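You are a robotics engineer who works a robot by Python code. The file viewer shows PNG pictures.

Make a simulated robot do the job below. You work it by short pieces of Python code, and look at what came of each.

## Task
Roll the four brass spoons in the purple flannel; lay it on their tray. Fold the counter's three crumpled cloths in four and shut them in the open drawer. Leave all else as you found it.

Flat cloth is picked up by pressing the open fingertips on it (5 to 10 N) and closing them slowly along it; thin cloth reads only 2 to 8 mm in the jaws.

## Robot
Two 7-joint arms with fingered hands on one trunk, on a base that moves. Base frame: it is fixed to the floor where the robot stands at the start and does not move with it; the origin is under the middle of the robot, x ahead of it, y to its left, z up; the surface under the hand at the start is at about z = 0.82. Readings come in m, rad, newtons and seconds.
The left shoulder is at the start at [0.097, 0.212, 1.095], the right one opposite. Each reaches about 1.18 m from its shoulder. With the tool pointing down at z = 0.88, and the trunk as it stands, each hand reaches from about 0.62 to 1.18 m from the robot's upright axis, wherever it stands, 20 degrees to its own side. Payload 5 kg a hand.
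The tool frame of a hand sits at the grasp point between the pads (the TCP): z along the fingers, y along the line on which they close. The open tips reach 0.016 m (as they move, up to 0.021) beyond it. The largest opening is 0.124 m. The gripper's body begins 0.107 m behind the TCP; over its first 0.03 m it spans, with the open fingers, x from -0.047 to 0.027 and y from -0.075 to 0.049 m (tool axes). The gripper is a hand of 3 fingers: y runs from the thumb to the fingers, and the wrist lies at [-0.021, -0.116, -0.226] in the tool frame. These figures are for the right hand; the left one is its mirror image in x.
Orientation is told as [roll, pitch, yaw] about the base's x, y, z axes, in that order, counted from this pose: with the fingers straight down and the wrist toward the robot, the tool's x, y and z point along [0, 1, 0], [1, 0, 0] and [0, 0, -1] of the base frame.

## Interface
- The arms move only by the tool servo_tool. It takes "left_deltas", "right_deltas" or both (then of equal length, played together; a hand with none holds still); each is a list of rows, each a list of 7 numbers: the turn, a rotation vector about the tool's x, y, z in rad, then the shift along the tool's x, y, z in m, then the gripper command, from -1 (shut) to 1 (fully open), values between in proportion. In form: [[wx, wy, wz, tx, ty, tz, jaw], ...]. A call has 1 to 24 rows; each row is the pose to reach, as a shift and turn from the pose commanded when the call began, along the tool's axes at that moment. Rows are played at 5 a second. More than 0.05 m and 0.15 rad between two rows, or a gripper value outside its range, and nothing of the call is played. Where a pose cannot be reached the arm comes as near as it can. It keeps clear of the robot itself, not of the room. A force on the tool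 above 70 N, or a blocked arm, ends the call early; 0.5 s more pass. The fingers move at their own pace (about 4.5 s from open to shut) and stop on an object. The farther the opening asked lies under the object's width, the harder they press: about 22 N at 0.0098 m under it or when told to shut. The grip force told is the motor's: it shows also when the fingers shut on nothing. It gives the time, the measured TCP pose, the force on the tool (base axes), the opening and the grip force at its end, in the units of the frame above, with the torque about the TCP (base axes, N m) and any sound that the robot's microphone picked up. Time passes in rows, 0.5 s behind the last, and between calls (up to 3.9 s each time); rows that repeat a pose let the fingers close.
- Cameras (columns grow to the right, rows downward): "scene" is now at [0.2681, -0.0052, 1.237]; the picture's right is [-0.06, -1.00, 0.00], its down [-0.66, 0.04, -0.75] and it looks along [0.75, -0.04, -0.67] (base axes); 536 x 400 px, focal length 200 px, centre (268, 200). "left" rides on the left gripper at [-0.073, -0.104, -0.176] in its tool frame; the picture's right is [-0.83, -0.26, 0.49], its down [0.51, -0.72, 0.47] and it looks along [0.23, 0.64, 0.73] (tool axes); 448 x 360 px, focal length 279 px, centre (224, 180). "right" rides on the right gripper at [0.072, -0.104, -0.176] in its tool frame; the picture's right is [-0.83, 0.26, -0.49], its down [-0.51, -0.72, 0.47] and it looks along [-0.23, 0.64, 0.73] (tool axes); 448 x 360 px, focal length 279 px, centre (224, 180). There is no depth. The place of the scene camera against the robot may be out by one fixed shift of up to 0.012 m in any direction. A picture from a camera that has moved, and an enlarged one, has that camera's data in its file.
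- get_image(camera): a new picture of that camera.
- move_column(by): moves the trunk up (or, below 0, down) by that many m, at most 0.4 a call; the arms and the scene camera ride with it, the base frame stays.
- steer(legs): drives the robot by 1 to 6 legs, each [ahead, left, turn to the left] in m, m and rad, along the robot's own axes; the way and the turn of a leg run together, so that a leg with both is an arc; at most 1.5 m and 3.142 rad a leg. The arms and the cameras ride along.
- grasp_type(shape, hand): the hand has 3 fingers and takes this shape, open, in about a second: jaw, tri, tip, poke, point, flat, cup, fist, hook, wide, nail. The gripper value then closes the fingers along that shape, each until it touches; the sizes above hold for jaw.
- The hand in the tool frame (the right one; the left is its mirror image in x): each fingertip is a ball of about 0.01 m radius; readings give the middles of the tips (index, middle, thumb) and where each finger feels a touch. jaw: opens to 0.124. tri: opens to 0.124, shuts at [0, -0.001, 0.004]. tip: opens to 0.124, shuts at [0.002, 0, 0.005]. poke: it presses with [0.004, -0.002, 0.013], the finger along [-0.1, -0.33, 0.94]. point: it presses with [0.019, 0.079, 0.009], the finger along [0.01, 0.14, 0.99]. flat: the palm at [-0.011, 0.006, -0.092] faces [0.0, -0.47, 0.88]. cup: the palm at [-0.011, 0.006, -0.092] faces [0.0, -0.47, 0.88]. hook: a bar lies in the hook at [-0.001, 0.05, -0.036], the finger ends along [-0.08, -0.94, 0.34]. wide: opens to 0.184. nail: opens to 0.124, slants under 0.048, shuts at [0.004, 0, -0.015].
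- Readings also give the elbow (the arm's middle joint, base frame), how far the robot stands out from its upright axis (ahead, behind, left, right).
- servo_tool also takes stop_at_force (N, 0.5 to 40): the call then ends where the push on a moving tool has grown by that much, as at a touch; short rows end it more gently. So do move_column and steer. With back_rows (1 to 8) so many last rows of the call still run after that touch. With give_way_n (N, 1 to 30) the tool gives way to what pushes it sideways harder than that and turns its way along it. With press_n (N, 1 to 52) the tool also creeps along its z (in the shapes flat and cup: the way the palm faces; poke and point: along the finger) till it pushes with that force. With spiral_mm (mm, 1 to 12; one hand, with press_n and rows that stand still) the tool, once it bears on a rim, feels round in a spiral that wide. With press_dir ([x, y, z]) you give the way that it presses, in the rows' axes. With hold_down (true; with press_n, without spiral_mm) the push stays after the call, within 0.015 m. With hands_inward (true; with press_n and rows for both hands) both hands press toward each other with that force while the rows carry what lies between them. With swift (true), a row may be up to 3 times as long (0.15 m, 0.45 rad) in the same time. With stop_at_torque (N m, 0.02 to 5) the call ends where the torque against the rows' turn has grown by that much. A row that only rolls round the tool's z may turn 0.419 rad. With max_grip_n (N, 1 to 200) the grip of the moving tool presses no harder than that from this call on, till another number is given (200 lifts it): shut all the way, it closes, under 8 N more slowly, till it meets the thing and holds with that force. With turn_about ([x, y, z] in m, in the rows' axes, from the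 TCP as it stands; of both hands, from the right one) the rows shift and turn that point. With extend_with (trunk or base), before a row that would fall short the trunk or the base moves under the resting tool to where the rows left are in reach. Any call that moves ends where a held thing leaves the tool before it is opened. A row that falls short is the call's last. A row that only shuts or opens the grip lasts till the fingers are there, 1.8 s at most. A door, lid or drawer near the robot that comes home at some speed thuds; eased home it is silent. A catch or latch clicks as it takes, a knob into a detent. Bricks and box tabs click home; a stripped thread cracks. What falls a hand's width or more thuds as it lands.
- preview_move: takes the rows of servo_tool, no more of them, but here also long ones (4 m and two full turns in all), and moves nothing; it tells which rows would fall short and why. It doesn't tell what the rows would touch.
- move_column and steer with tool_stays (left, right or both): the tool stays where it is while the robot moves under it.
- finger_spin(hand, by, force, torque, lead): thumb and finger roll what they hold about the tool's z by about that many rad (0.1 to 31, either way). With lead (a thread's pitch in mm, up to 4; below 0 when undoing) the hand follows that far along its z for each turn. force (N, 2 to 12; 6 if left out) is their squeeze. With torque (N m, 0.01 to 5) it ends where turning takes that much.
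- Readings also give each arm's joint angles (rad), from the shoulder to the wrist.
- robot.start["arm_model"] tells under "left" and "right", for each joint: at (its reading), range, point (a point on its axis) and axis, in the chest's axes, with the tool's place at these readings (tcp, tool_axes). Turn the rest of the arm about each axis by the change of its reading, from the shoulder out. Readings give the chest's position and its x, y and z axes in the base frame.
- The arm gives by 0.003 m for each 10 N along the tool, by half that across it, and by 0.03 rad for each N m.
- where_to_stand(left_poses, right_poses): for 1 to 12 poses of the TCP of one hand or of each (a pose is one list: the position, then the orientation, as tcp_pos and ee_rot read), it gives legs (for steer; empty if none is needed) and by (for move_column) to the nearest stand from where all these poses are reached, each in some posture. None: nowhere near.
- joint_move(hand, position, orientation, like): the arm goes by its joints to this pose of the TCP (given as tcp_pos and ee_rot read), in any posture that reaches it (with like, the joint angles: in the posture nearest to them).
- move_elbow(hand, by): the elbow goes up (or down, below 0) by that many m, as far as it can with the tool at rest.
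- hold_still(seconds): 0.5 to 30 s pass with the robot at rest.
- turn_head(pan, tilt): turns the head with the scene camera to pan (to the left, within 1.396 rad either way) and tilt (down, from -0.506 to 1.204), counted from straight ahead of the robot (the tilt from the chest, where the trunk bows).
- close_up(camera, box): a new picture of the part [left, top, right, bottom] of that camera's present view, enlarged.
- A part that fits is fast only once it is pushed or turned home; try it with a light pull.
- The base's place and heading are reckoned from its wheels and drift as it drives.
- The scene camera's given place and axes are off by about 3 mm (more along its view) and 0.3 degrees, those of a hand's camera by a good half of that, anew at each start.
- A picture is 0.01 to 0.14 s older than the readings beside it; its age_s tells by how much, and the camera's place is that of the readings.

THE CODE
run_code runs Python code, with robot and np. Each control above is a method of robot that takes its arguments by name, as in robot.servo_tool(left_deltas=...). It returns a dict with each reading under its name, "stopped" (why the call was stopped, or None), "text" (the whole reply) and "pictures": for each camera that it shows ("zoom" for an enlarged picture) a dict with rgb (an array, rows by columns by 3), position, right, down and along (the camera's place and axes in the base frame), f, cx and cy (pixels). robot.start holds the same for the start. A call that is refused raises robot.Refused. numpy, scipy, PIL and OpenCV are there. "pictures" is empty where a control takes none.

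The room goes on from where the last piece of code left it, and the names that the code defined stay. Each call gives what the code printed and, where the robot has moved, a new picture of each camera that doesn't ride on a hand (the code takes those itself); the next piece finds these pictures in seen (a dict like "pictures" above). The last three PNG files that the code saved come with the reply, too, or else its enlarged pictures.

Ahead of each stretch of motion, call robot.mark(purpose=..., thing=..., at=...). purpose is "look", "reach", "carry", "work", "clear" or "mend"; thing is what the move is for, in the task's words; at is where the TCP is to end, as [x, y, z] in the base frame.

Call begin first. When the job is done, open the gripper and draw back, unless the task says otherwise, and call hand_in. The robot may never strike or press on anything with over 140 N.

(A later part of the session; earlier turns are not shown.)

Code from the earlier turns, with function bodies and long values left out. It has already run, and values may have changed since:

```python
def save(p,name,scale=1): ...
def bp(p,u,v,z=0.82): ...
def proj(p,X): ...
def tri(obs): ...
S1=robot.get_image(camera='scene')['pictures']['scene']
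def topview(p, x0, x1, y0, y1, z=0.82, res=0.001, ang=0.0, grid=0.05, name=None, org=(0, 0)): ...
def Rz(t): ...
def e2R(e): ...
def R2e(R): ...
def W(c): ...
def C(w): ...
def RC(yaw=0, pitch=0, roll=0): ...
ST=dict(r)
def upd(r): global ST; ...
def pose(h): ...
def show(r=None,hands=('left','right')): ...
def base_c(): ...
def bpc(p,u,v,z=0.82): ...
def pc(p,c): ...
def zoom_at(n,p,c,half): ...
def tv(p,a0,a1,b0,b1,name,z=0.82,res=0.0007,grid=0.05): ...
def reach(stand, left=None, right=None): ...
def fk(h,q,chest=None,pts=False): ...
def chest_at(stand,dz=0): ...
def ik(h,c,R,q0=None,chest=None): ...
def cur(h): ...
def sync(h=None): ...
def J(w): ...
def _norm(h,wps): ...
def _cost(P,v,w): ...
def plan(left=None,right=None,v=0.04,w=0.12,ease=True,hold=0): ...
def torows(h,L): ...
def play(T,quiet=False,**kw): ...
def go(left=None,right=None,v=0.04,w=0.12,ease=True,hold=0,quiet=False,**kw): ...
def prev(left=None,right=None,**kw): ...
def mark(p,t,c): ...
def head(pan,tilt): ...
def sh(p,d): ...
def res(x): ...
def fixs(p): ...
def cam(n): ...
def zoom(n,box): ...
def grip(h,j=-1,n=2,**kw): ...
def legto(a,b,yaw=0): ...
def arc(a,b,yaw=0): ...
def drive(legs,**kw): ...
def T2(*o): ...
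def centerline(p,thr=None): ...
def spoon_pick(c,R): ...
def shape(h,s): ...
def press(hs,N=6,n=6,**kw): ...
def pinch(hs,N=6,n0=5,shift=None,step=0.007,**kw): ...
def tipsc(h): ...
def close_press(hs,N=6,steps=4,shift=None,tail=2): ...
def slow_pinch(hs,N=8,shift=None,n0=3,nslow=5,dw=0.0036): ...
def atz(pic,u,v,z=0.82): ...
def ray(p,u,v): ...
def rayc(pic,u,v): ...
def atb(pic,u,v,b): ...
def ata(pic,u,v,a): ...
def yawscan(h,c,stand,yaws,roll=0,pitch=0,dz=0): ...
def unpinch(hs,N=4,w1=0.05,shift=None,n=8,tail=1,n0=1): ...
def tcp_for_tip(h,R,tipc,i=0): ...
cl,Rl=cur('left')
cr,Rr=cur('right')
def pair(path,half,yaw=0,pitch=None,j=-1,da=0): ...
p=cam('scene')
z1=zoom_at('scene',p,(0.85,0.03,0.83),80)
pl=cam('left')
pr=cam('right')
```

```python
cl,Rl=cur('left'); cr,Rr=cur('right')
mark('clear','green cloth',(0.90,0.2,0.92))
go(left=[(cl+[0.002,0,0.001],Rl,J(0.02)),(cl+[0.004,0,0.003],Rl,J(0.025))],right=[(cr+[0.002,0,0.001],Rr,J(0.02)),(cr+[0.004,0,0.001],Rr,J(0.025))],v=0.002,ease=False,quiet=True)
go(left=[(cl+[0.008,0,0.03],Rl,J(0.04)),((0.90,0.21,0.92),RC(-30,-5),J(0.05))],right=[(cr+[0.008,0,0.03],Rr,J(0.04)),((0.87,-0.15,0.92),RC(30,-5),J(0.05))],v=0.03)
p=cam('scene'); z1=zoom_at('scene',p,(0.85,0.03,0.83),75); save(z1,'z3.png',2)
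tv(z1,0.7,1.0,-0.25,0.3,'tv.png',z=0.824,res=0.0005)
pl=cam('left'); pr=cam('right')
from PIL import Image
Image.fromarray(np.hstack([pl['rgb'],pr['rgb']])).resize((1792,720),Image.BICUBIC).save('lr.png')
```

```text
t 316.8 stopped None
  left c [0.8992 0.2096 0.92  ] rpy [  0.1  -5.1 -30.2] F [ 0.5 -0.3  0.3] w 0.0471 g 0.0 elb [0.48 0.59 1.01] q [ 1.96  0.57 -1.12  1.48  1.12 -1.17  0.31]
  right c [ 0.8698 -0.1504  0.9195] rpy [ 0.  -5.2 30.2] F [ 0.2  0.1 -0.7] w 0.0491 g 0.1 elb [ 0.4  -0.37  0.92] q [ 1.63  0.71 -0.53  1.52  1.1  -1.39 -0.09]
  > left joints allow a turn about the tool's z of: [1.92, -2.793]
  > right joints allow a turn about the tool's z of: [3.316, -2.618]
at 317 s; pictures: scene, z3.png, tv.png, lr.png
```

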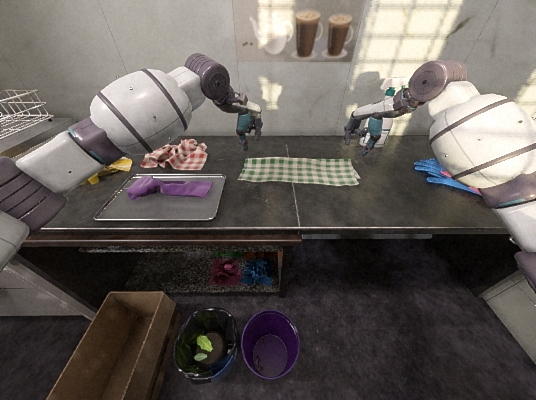

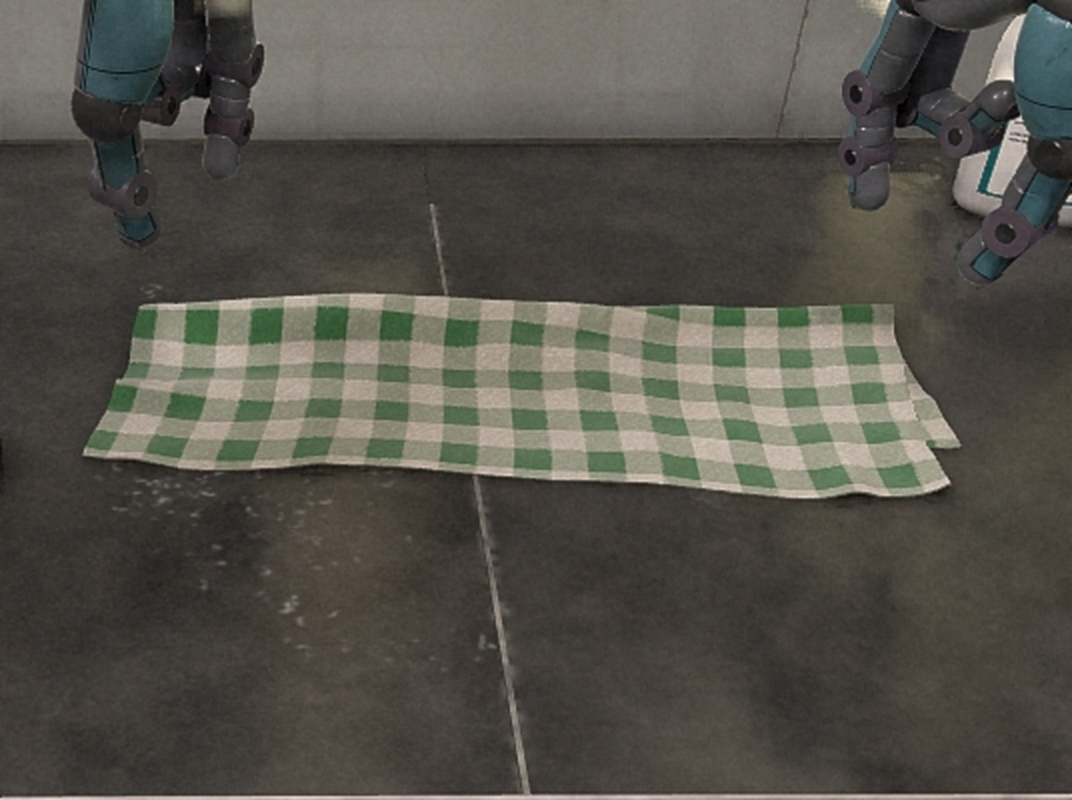

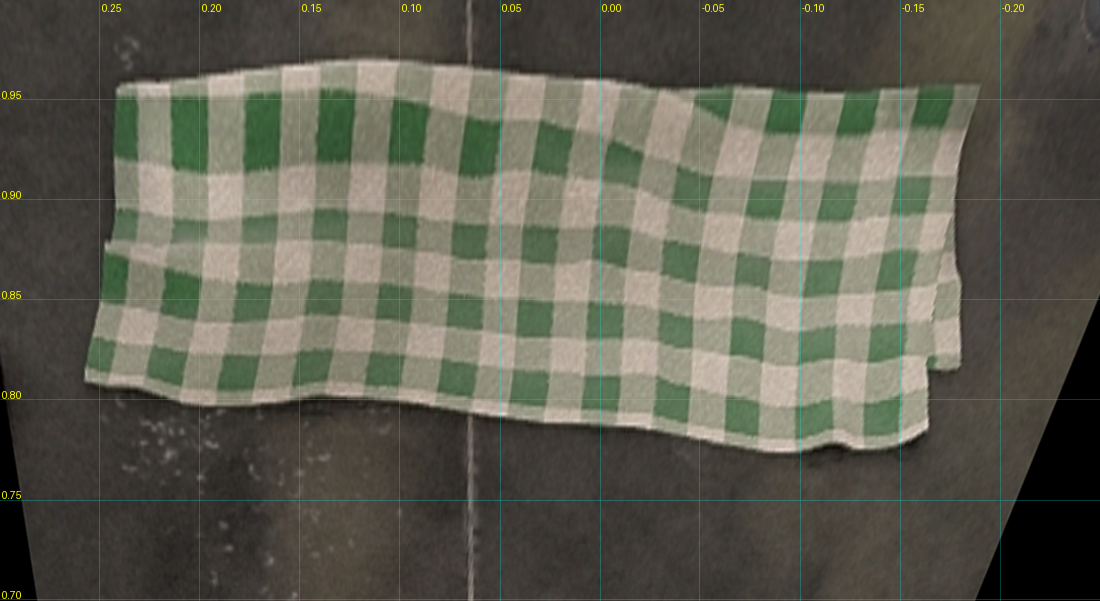

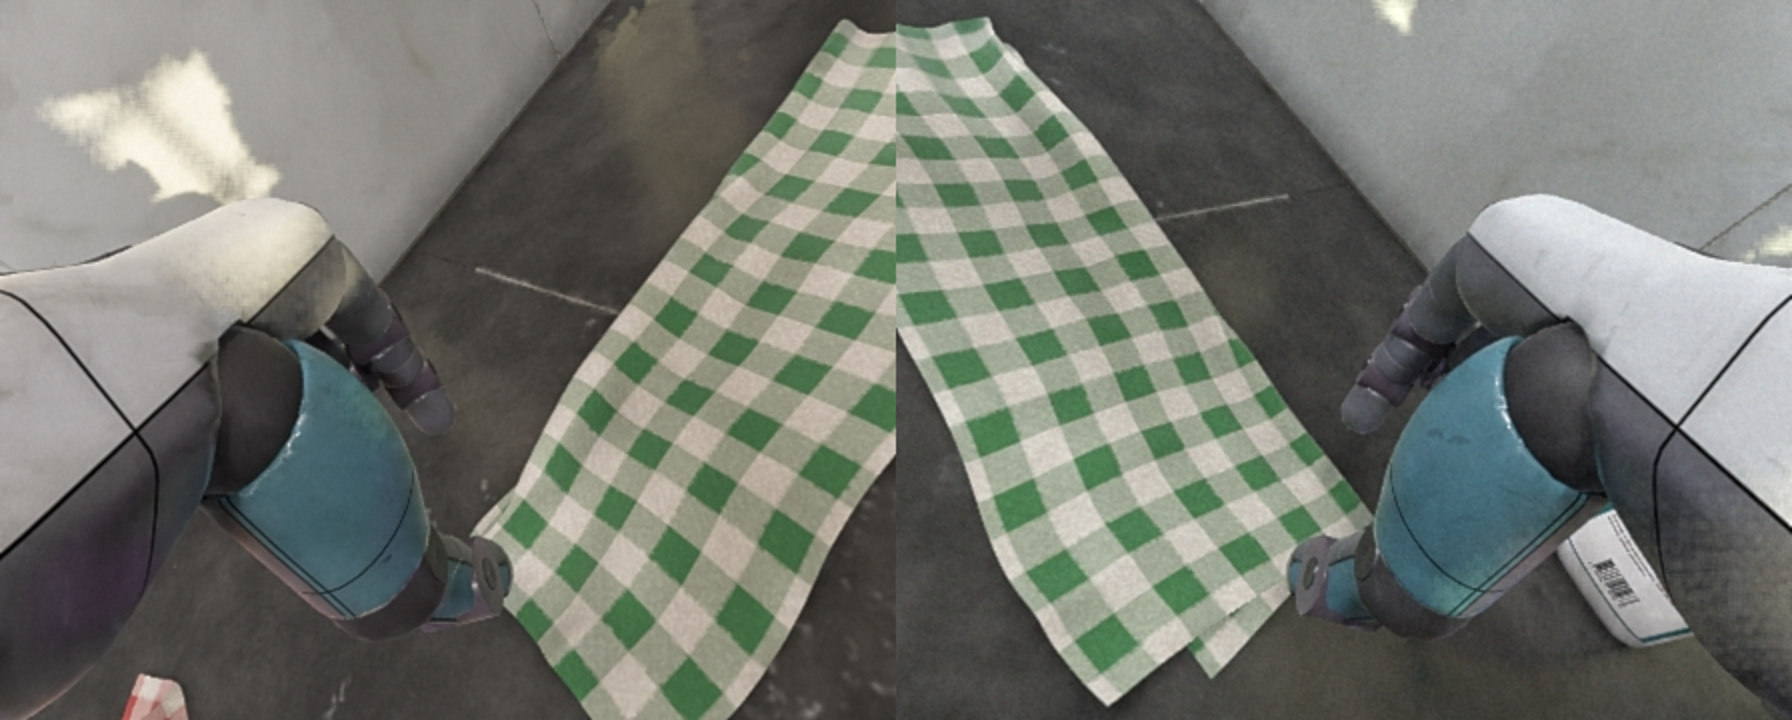

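```python
print(T2((z1,655,312),(pr,(1238-896),352)), T2((z1,455,332),(pr,1135-896,265)),T2((z1,455,332),(pr,1100-896,220)))
W0=0.064
RL=RC(-95,0,-3); RR=RC(85,0,-20)
cL=np.array([0.918,0.031,0.838]); cR=np.array([0.826,0.039,0.838])
Lw=[((0.915,0.12,0.915),RC(-70,0,0),J(W0)),(cL+[0,0.004,0.05],RL,J(W0))]
Rw=[((0.83,-0.06,0.915),RC(65,0,-12),J(W0)),(cR+[-0.005,-0.004,0.05],RR,J(W0))]
prev(left=Lw+[(cL,RL,J(W0))],right=Rw+[(cR,RR,J(W0))])
# drawer poses by calculation
for st in [(-0.15,0.62,70),(-0.15,0.7,75)]:
    ch=chest_at(st)
    for b in (1.16,1.32,1.48):
        for a,z in((0.44,0.87),(0.24,0.665)):
            out=[]
            for h,c,R in(('left',(a,b+0.046,z),RC(0,0,-3)),('right',(a,b-0.046,z),RC(180,0,-20))):
                q0=np.array([1.9,0.6,-1.0,1.4,1.7,-1.5,-0.7]) if h=='left' else np.array([1.7,0.5,-0.5,1.3,1.5,-1.7,-1.0])
                q,e=ik(h,c,R,q0,ch); P=fk(h,q,ch,True)[2]
                out.append(f"{h} e{e:.3f} elb {C(P[3]).round(2)} wr {C(P[5]).round(2)}")
            print(st,b,a,out)
```

```text
(array([ 0.9425, -0.0513,  0.8259]), [array([1. , 1.5]), array([ 0.5, -1.6])]) (array([0.9483, 0.054 , 0.7995]), [array([5.5, 9.1]), array([ 2.8, -8.6])]) (array([0.9185, 0.0635, 0.8265]), [array([1.1, 2.2]), array([ 0.8, -2.1])])
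12 rows: every row is in reach
left fingertips at the last pose, as now bent (base frame): [[0.867, -0.295, 0.833], [0.897, -0.266, 0.894], [0.894, -0.232, 0.835]]
right fingertips at the last pose, as now bent (base frame): [[0.811, -0.196, 0.834], [0.787, -0.228, 0.896], [0.782, -0.26, 0.836]]
(-0.15, 0.62, 70) 1.16 0.44 ['left e0.000 elb [-0.1   1.2   0.98] wr [0.32 1.24 1.09]', 'right e0.000 elb [0.49 0.69 0.85] wr [0.56 1.06 1.09]']
(-0.15, 0.62, 70) 1.16 0.24 ['left e0.000 elb [-0.31  1.18  0.82] wr [0.12 1.24 0.89]', 'right e0.000 elb [0.45 0.64 0.78] wr [0.36 1.06 0.88]']
(-0.15, 0.62, 70) 1.32 0.44 ['left e0.000 elb [-0.06  1.18  1.04] wr [0.32 1.4  1.09]', 'right e0.000 elb [0.47 0.83 0.89] wr [0.56 1.22 1.09]']
(-0.15, 0.62, 70) 1.32 0.24 ['left e0.000 elb [-0.28  1.21  0.88] wr [0.12 1.4  0.89]', 'right e0.000 elb [0.41 0.79 0.78] wr [0.36 1.22 0.88]']
(-0.15, 0.62, 70) 1.48 0.44 ['left e0.065 elb [-0.01  1.15  1.09] wr [0.27 1.49 1.09]', 'right e0.000 elb [0.4  0.97 0.98] wr [0.56 1.38 1.09]']
(-0.15, 0.62, 70) 1.48 0.24 ['left e0.000 elb [-0.13  1.21  0.96] wr [0.12 1.56 0.89]', 'right e0.000 elb [0.35 0.94 0.83] wr [0.36 1.38 0.88]']
(-0.15, 0.7, 75) 1.16 0.44 ['left e0.000 elb [-0.1   1.25  0.97] wr [0.32 1.24 1.09]', 'right e0.000 elb [0.46 0.73 0.8 ] wr [0.56 1.06 1.09]']
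(-0.15, 0.7, 75) 1.16 0.24 ['left e0.000 elb [-0.31  1.22  0.79] wr [0.12 1.24 0.89]', 'right e0.000 elb [0.55 0.67 1.  ] wr [0.36 1.06 0.88]']
(-0.15, 0.7, 75) 1.32 0.44 ['left e0.000 elb [-0.09  1.25  1.02] wr [0.32 1.4  1.09]', 'right e0.000 elb [0.49 0.84 0.87] wr [0.56 1.22 1.09]']
(-0.15, 0.7, 75) 1.32 0.24 ['left e0.000 elb [-0.29  1.26  0.85] wr [0.12 1.4  0.89]', 'right e0.000 elb [0.44 0.79 0.78] wr [0.36 1.22 0.88]']
(-0.15, 0.7, 75) 1.48 0.44 ['left e0.034 elb [-0.02  1.21  1.09] wr [0.29 1.53 1.09]', 'right e0.000 elb [0.45 0.98 0.92] wr [0.56 1.38 1.09]']
(-0.15, 0.7, 75) 1.48 0.24 ['left e0.000 elb [-0.22  1.28  0.91] wr [0.12 1.56 0.89]', 'right e0.000 elb [0.39 0.94 0.79] wr [0.36 1.38 0.88]']
at 317 s; pictures: scene
```

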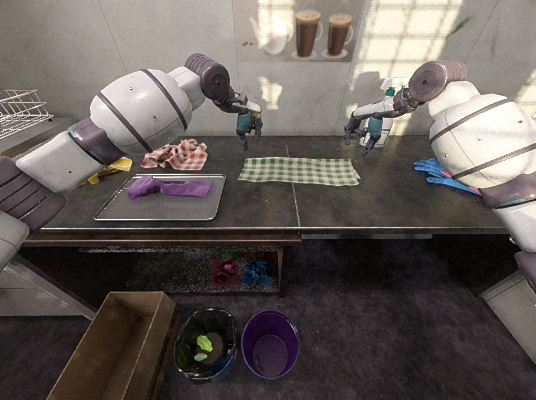

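```python
mark('reach','green cloth',cL)
go(left=Lw,right=Rw)
p=cam('scene'); z1=zoom_at('scene',p,(0.87,0.03,0.86),70); save(z1,'z3.png',2)
pl=cam('left'); pr=cam('right')
def lr(name='lr.png'):
    global pl,pr
    pl=cam('left'); pr=cam('right')
    Image.fromarray(np.hstack([pl['rgb'],pr['rgb']])).resize((1792,720),Image.BICUBIC).save(name)
lr()
tv(pl,0.75,1.0,-0.2,0.28,'tvl.png',z=0.824,res=0.0005)
```

```text
t 319.6 stopped None
  left c [0.9184 0.0363 0.8882] rpy [ -3.2  -0.  -95. ] F [ 0.3  0.2 -0.2] w 0.0632 g 0.0 elb [0.54 0.29 1.08] q [ 2.13 -0.08 -1.03  0.35  1.66 -1.53 -1.23]
  right c [0.8211 0.0365 0.8886] rpy [-19.8   0.3  85.1] F [ 0.  -0.1 -0.4] w 0.0627 g 0.0 elb [ 0.44 -0.3   0.9 ] q [ 1.65  0.56 -0.69  1.62  1.3  -1.42 -0.84]
  > left joints allow a turn about the tool's z of: [0.0, -1.396]
  > right joints allow a turn about the tool's z of: [2.094, -1.745]
at 320 s; pictures: scene, z3.png, lr.png, tvl.png
```

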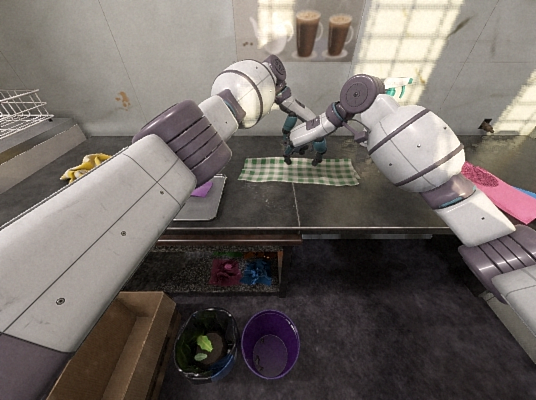

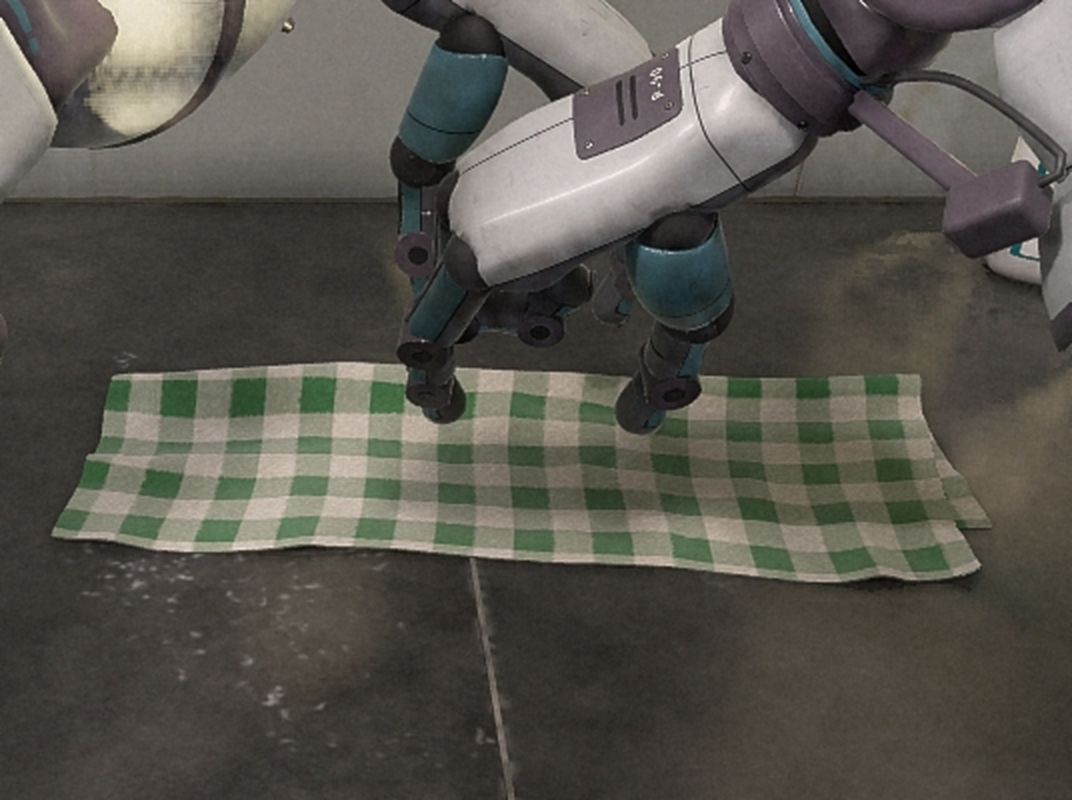

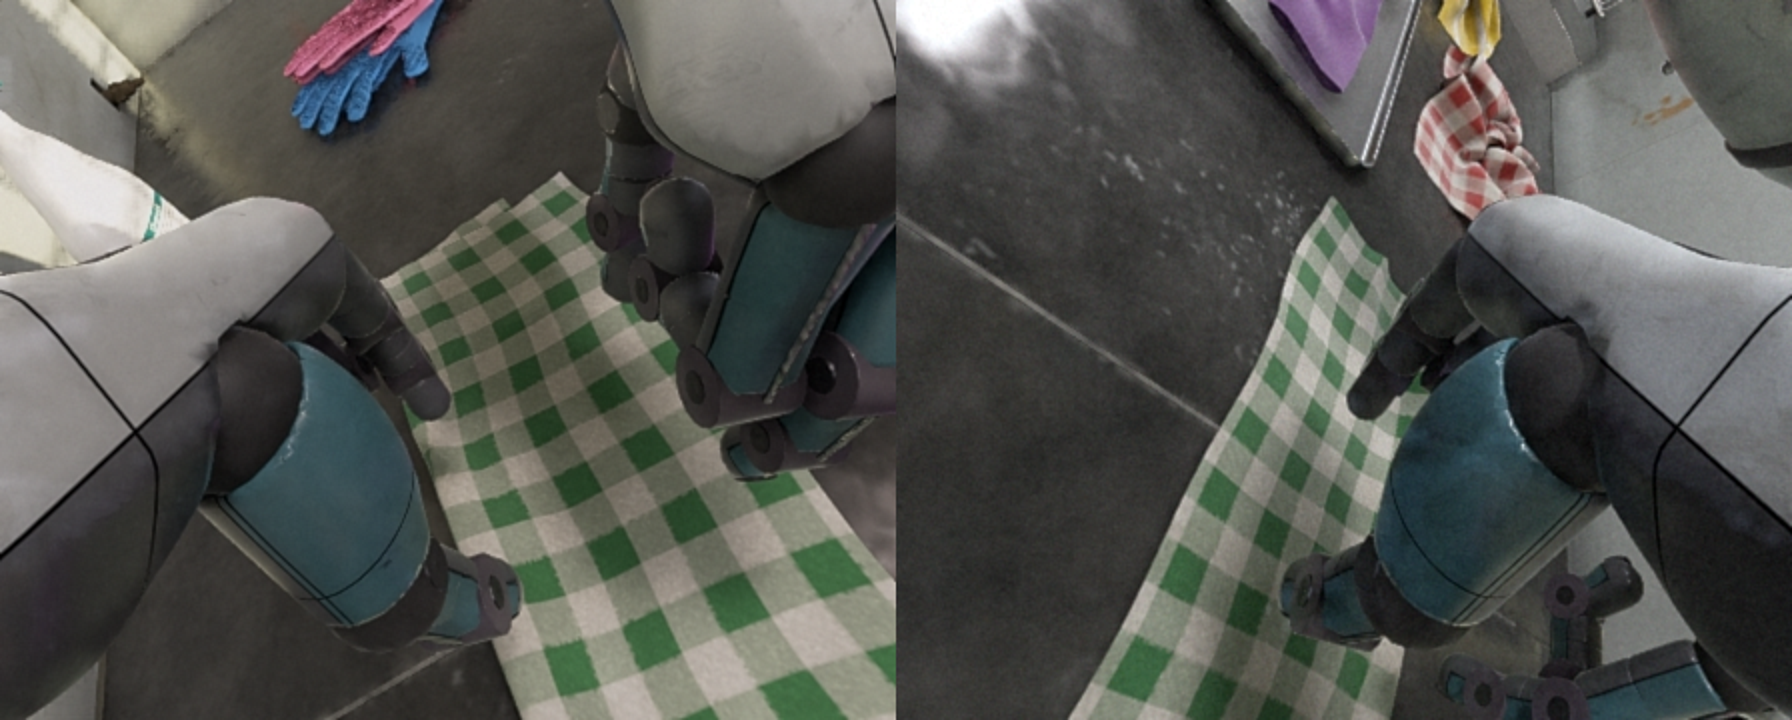

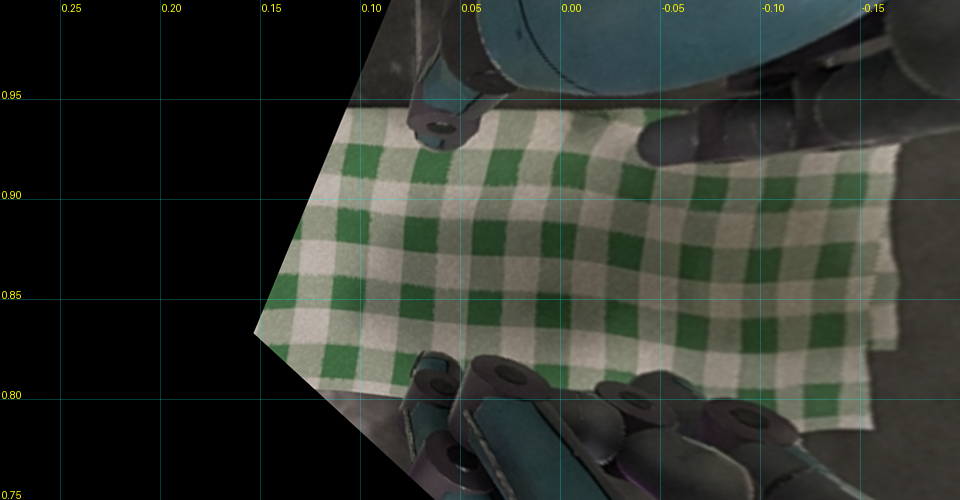

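```python
print([atz(pr,*x,0.824) for x in [(1218-896,432),(1150-896,570),(1210-896,480),(1200-896,560),(1330-896,198)]])
cL=np.array([0.922,0.033,0.838]); cR=np.array([0.829,0.040,0.838])
prev(left=[(cL,RL,J(W0)),(cL+[0,-0.028,-0.005],RL,-1)],right=[(cR,RR,J(W0)),(cR+[0,-0.028,-0.005],RR,-1)])
cR=np.array([0.829,0.014,0.838])+[0,0.026,0]
for st in [(-0.028,0.143,0)]:
    for db in (0,-0.028,0.028):
        print(db,ik('left',cL+[0,db,-0.005],RL))
```

```text
[array([0.799, 0.057, 0.824]), array([ 0.794, -0.007,  0.824]), array([0.804, 0.035, 0.824]), array([0.813, 0.004, 0.824]), array([0.811, 0.247, 0.824])]
3 rows: left hand would fall short: row 3 (row 3: the arm is stretched; short by 0.019 m and 0.0 rad; the last pose is in reach with the trunk moved by -0.05 m; with extend_with the robot looks for a place from which the rows are in reach)
left fingertips at the last pose, as now bent (base frame): [[0.859, -0.329, 0.828], [0.892, -0.293, 0.889], [0.891, -0.251, 0.829]]
right fingertips at the last pose, as now bent (base frame): [[0.807, -0.218, 0.828], [0.781, -0.255, 0.891], [0.773, -0.294, 0.83]]
0 (array([ 2.1037, -0.142 , -1.0336,  0.211 ,  1.6539, -1.4864, -1.3397]), np.float64(8.892473819474317e-05))
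-0.028 (array([ 2.1171, -0.1933, -1.0366,  0.1574,  1.6561, -1.4609, -1.3453]), np.float64(0.004977212775542496))
0.028 (array([ 2.0605, -0.0394, -1.0358,  0.3878,  1.6515, -1.4964, -1.2719]), np.float64(5.2031786980874214e-06))
at 320 s; pictures: scene
```

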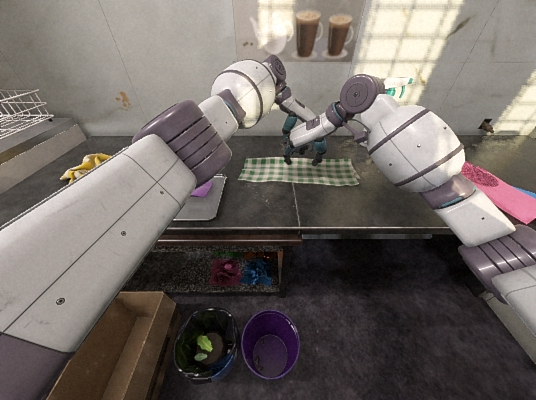

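```python
RL=RC(-94,0,4); RR=RC(86,0,-26)
cL=np.array([0.922,0.033,0.838]); cR=np.array([0.829,0.040,0.838])
r=robot.preview_move(left_deltas=torows('left',[(cL,RL,J(W0)),(cL+[0,0,-0.006],RL,J(W0)),(cL+[0,0.028,-0.006],RL,-1)]),right_deltas=torows('right',[(cR,RR,J(W0)),(cR+[0,0,-0.006],RR,J(W0)),(cR+[0,0.028,-0.006],RR,-1)]))
print(r['text'][:200])
if 'every row' in r['text']:
    go(left=[(cL+[0,0,0.015],RL,J(W0)),(cL,RL,J(W0))],right=[(cR+[-0.002,0,0.015],RR,J(W0)),(cR+[-0.002,0,0],RR,J(W0))],v=0.02,quiet=True)
    slow_pinch(['left','right'],N=8,shift={'left':[0.002,0.028,0],'right':[0.002,0.028,0]})
    p=cam('scene'); z1=zoom_at('scene',p,(0.87,0.05,0.84),45); save(z1,'z3.png',2); lr()
```

```text
every row is in reach
left fingertips at the last pose, as now bent (base frame): [[0.878, -0.276, 0.827], [0.903, -0.237, 0.89], [0.909, -0.198, 0.828]]
right fingertips at the last pose, as now bent
t 325.5 stopped None
  left c [0.9233 0.0588 0.8307] rpy [  4.2  -0.3 -93.9] F [-0.2 -1.9  9.7] w 0.0141 g 22.2 elb [0.54 0.37 1.01] q [ 2.    0.09 -1.09  0.7   1.64 -1.36 -1.17]
  right c [0.8344 0.0653 0.8331] rpy [-26.3  -0.2  85.6] F [ 0.1 -4.1 10.5] w 0.0128 g 22.2 elb [ 0.43 -0.29  0.86] q [ 1.56  0.53 -0.72  1.64  1.18 -1.27 -0.91]
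  > left_touch: [[-0.007, 0.0118, 0.0148], -, -]
  > right_touch: [[0.009, 0.0073, 0.0145], -, -]
  > left joints allow a turn about the tool's z of: [0.175, -1.222]
  > right joints allow a turn about the tool's z of: [2.269, -1.92]
at 326 s; pictures: scene, z3.png, lr.png
```

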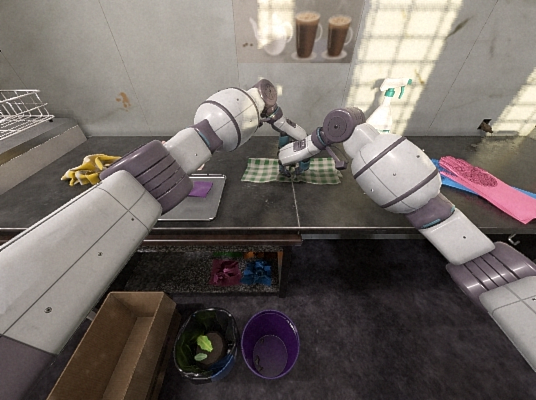

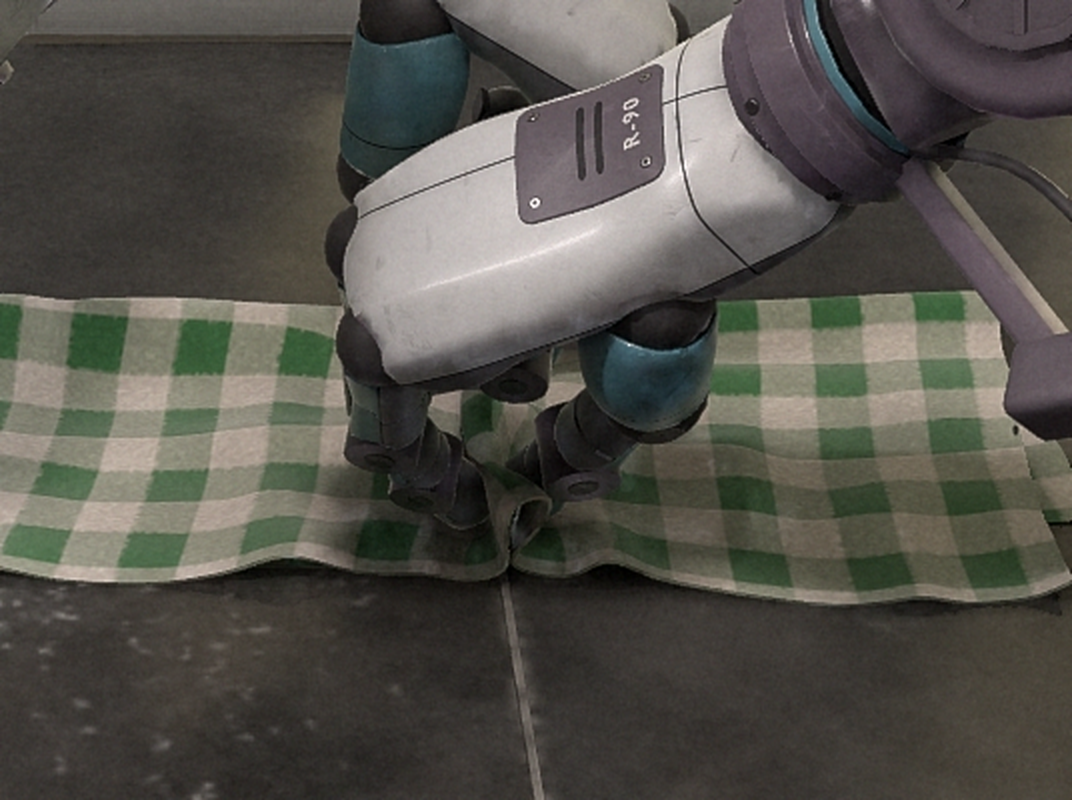

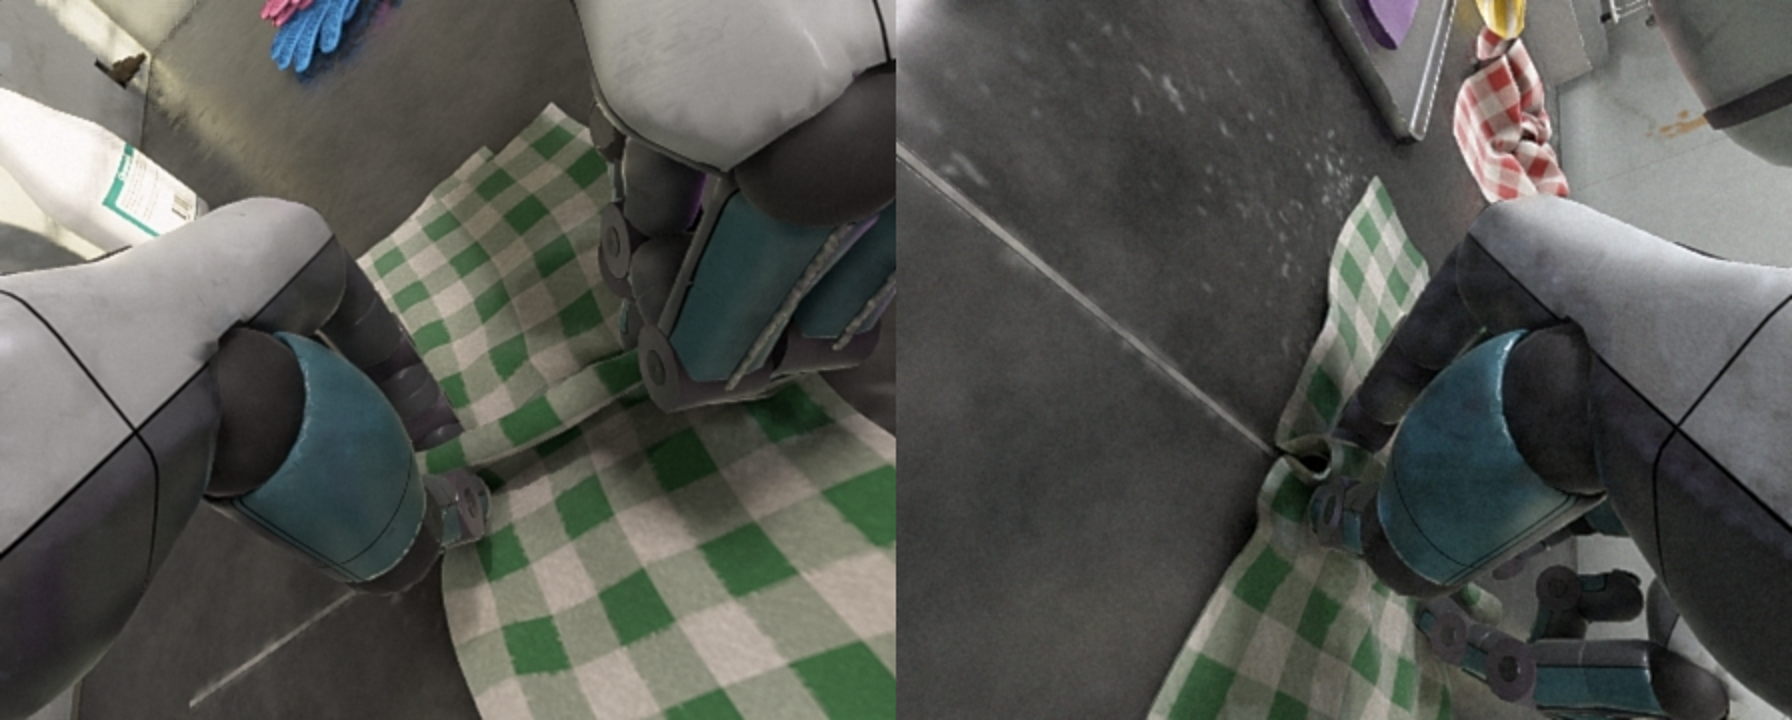

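```python
cl,Rl=cur('left'); cr,Rr=cur('right')
mark('work','green cloth',cl+[-0.10,0.03,0.24])
def both(ds,j=-1):
    cl,Rl=cur('left'); cr,Rr=cur('right')
    return dict(left=[(cl+np.array(d),Rl,j) for d in ds],right=[(cr+np.array(d),Rr,j) for d in ds])
go(**both([(0,0,0.03),(-0.02,0.005,0.12),(-0.06,0.015,0.2),(-0.10,0.03,0.245)]),v=0.028)
p=cam('scene'); z1=zoom_at('scene',p,(0.78,0.09,0.95),70); save(z1,'z3.png',2); lr()
```

```text
! off right 0.0067 0.005
t 328.3 stopped None
  left c [0.8258 0.0891 1.0705] rpy [  4.2  -0.1 -93.9] F [0.6 0.1 0. ] w 0.0095 g 22.2 elb [0.54 0.46 1.1 ] q [ 2.17  0.29 -1.    1.15  1.72 -1.56 -0.77]
  right c [0.7361 0.0963 1.0717] rpy [-26.   -0.2  85.8] F [ 0.3 -0.1 -0.4] w 0.0058 g 9.9 elb [ 0.48 -0.28  0.97] q [ 1.85  0.51 -0.64  1.84  1.31 -1.6  -0.57]
  > left joints allow a turn about the tool's z of: [0.873, -1.222]
  > right joints allow a turn about the tool's z of: [1.745, -2.793]
at 329 s; pictures: scene, z3.png, lr.png
```

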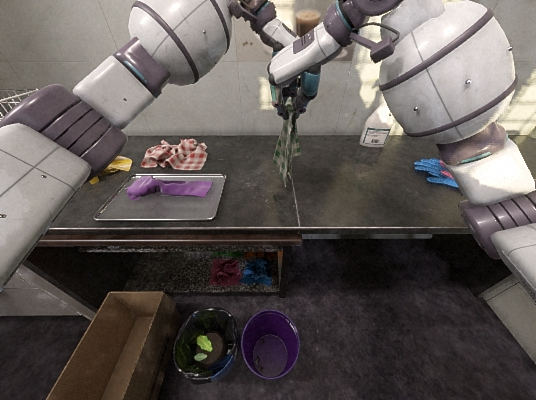

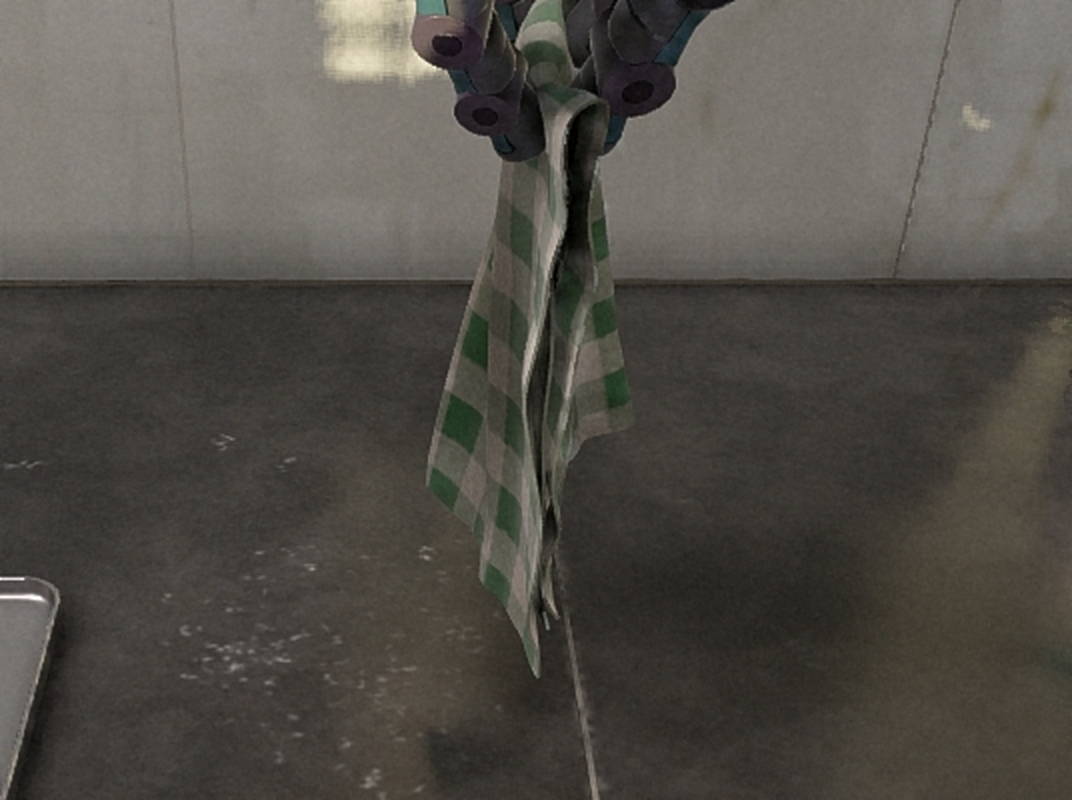

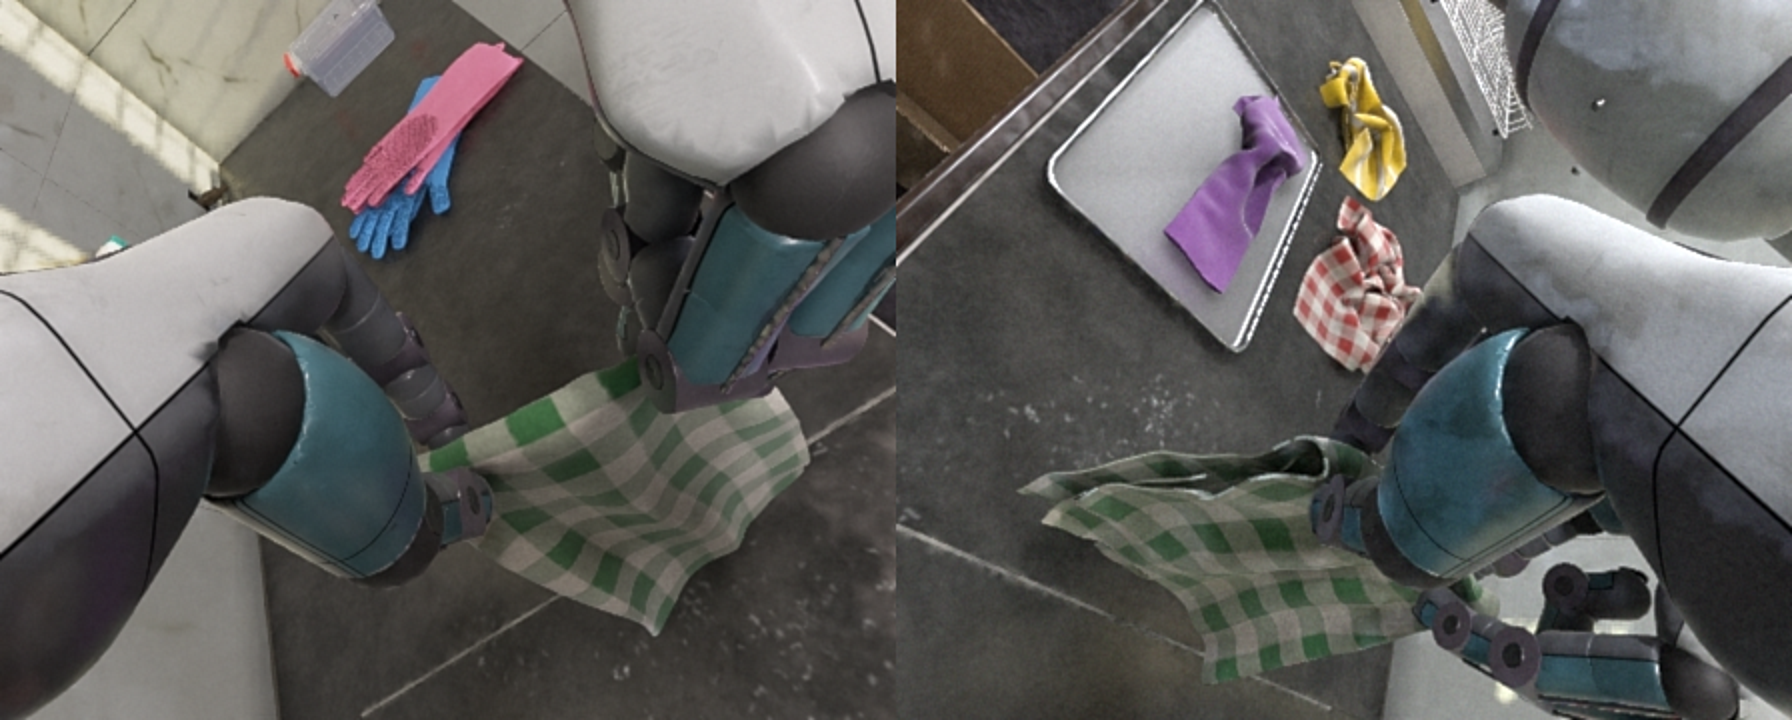

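```python
mark('carry','green cloth',(0.42,1.19,1.1))
go(**both([(-0.03,0.005,0.04)]),v=0.025)
if min(ST['left_finger_force'],ST['right_finger_force'])>15 and min(ST['left_width'],ST['right_width'])>0.004:
    leg=arc(-0.17,0.58,62); print(leg)
    drive([leg])
    head(0.1,0.75)
    p=cam('scene'); save(p,'s.png',2); lr()
```

```text
t 330.7 stopped None
  left c [0.7955 0.0945 1.1103] rpy [  4.1  -0.1 -93.8] F [ 0.7 -0.1 -0.1] w 0.0095 g 21.8 elb [0.53 0.48 1.11] q [ 2.2   0.32 -0.99  1.23  1.76 -1.58 -0.69]
  right c [0.7063 0.1012 1.1114] rpy [-26.   -0.2  85.9] F [ 0.  -0.1 -0.3] w 0.0058 g 9.6 elb [ 0.49 -0.28  1.  ] q [ 1.91  0.5  -0.62  1.88  1.35 -1.65 -0.5 ]
  > left joints allow a turn about the tool's z of: [1.047, -1.222]
  > right joints allow a turn about the tool's z of: [3.142, -2.793]
at 331 s; pictures: scene
```

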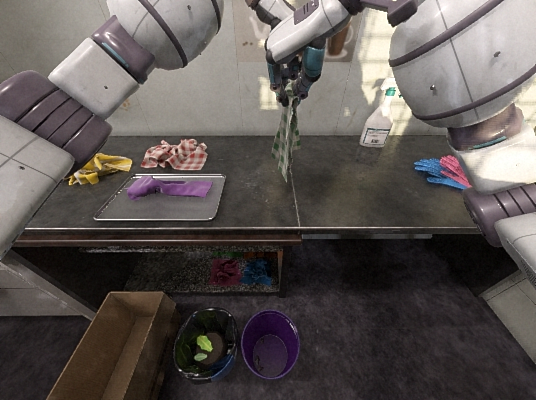

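```python
leg=arc(-0.17,0.58,62); print(leg)
drive([leg])
head(0.1,0.75)
p=cam('scene'); save(p,'s.png',2); lr()
```

```text
[0.10854082578725992, 0.4702833957982938, 1.0844636425722713]
t 336.2 stopped None
  left c [0.2503 1.3002 1.1098] rpy [  4.   -0.1 -31.4] F [0.2 0.3 0. ] w 0.0073 g 22.1 elb [-0.21  1.24  1.11] q [ 2.2   0.32 -0.99  1.23  1.76 -1.58 -0.69]
  right c [0.2018 1.2241 1.1114] rpy [-25.9  -0.2 148.4] F [ 0.3  0.3 -0.6] w 0.0058 g 9.9 elb [0.44 0.86 1.  ] q [ 1.91  0.5  -0.62  1.88  1.35 -1.65 -0.5 ]
  > cut short: leg 1
base [-0.1753  0.5913  1.0906]
at 338 s; pictures: scene, s.png, lr.png
```

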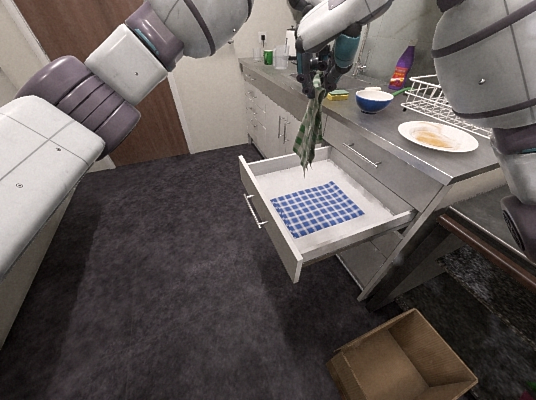

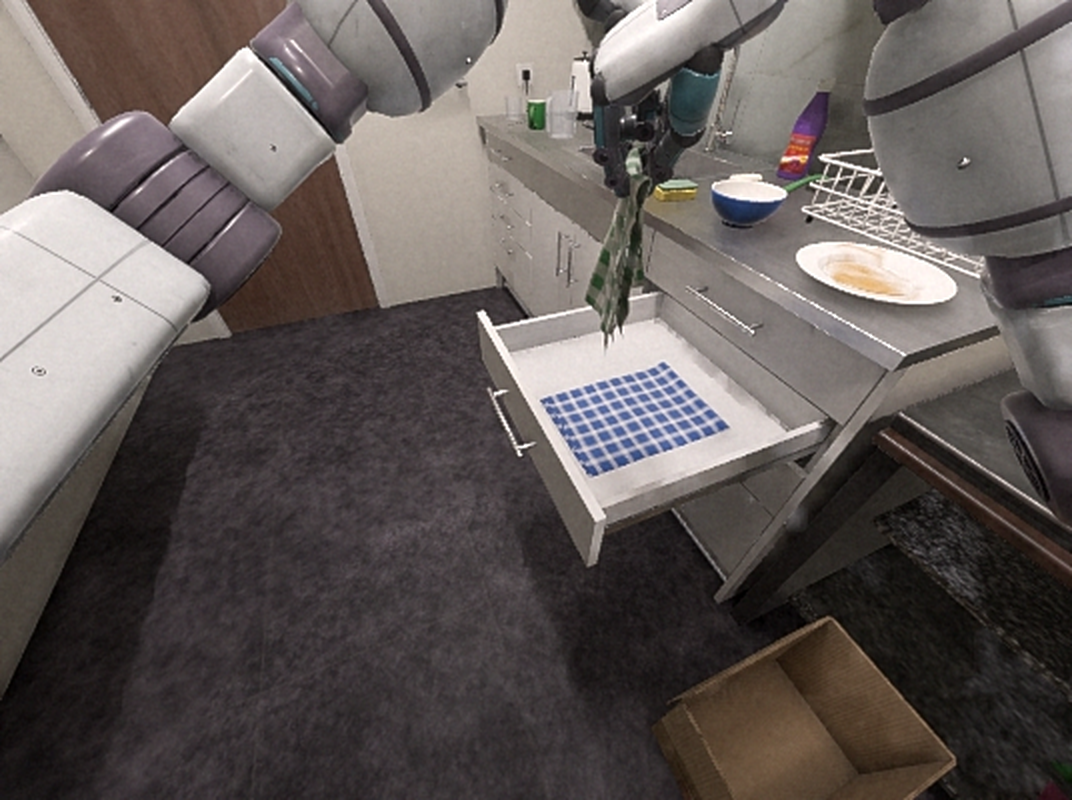

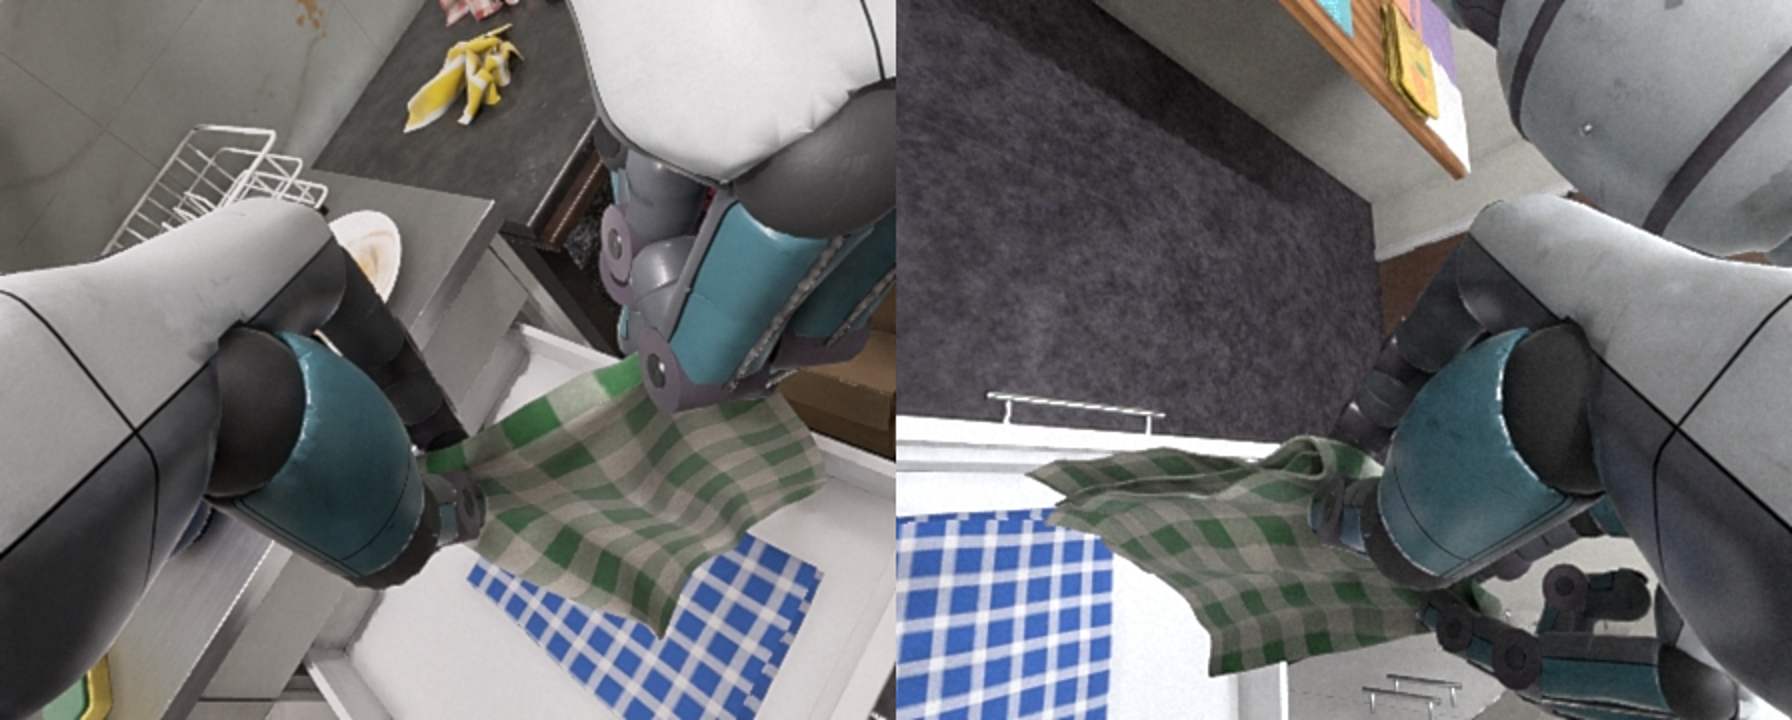

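```python
pD=p
zD=zoom_at('scene',p,(0.36,1.3,0.68),110); save(zD,'zD.png',2)
save(pl,'l.png',2); save(pr,'r.png',2)
print('liner FR',T2((p,662,363),(pl,467,578)))
print('liner NR',T2((p,729,427),(pl,751,533)))
print('wall near/cab',T2((p,828,420),(pl,522,323)))
print('wall far/cab',T2((p,661,292),(pl,305,649)))
print('sink corner',T2((p,905,355),(pl,494,201)))
print('handle',T2((p,490,390),(pr,1164-896,414)),T2((p,521,455),(pr,987-896,395)))
print('shelf',T2((pr,1470-896,172),(S1,212,230)))
```

```text
liner FR (array([0.5066, 1.4378, 0.6296]), [array([ 0.4, -0.1]), array([0.4, 0.5])])
liner NR (array([0.289 , 1.1625, 0.775 ]), [array([-30.3,  -3.5]), array([-19.4, -50.8])])
wall near/cab (array([0.6129, 1.1083, 0.6991]), [array([-2.3,  0.8]), array([-1.5, -2.2])])
wall far/cab (array([0.6123, 1.628 , 0.7049]), [array([-0.2,  0.1]), array([-0.2, -0.5])])
sink corner (array([0.5642, 1.054 , 0.9004]), [array([-1.2,  0.6]), array([-0.7, -1. ])])
handle (array([0.0785, 1.4833, 0.6447]), [array([-0.2, -0.2]), array([-0.5,  0.3])]) (array([0.0802, 1.2805, 0.6454]), [array([0.4, 0.3]), array([ 1.1, -0.6])])
shelf (array([-0.6034,  2.2629,  0.8006]), [array([-1. ,  0.9]), array([-0.7, -0.7])])
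at 340 s; pictures: zD.png, l.png, r.png
```

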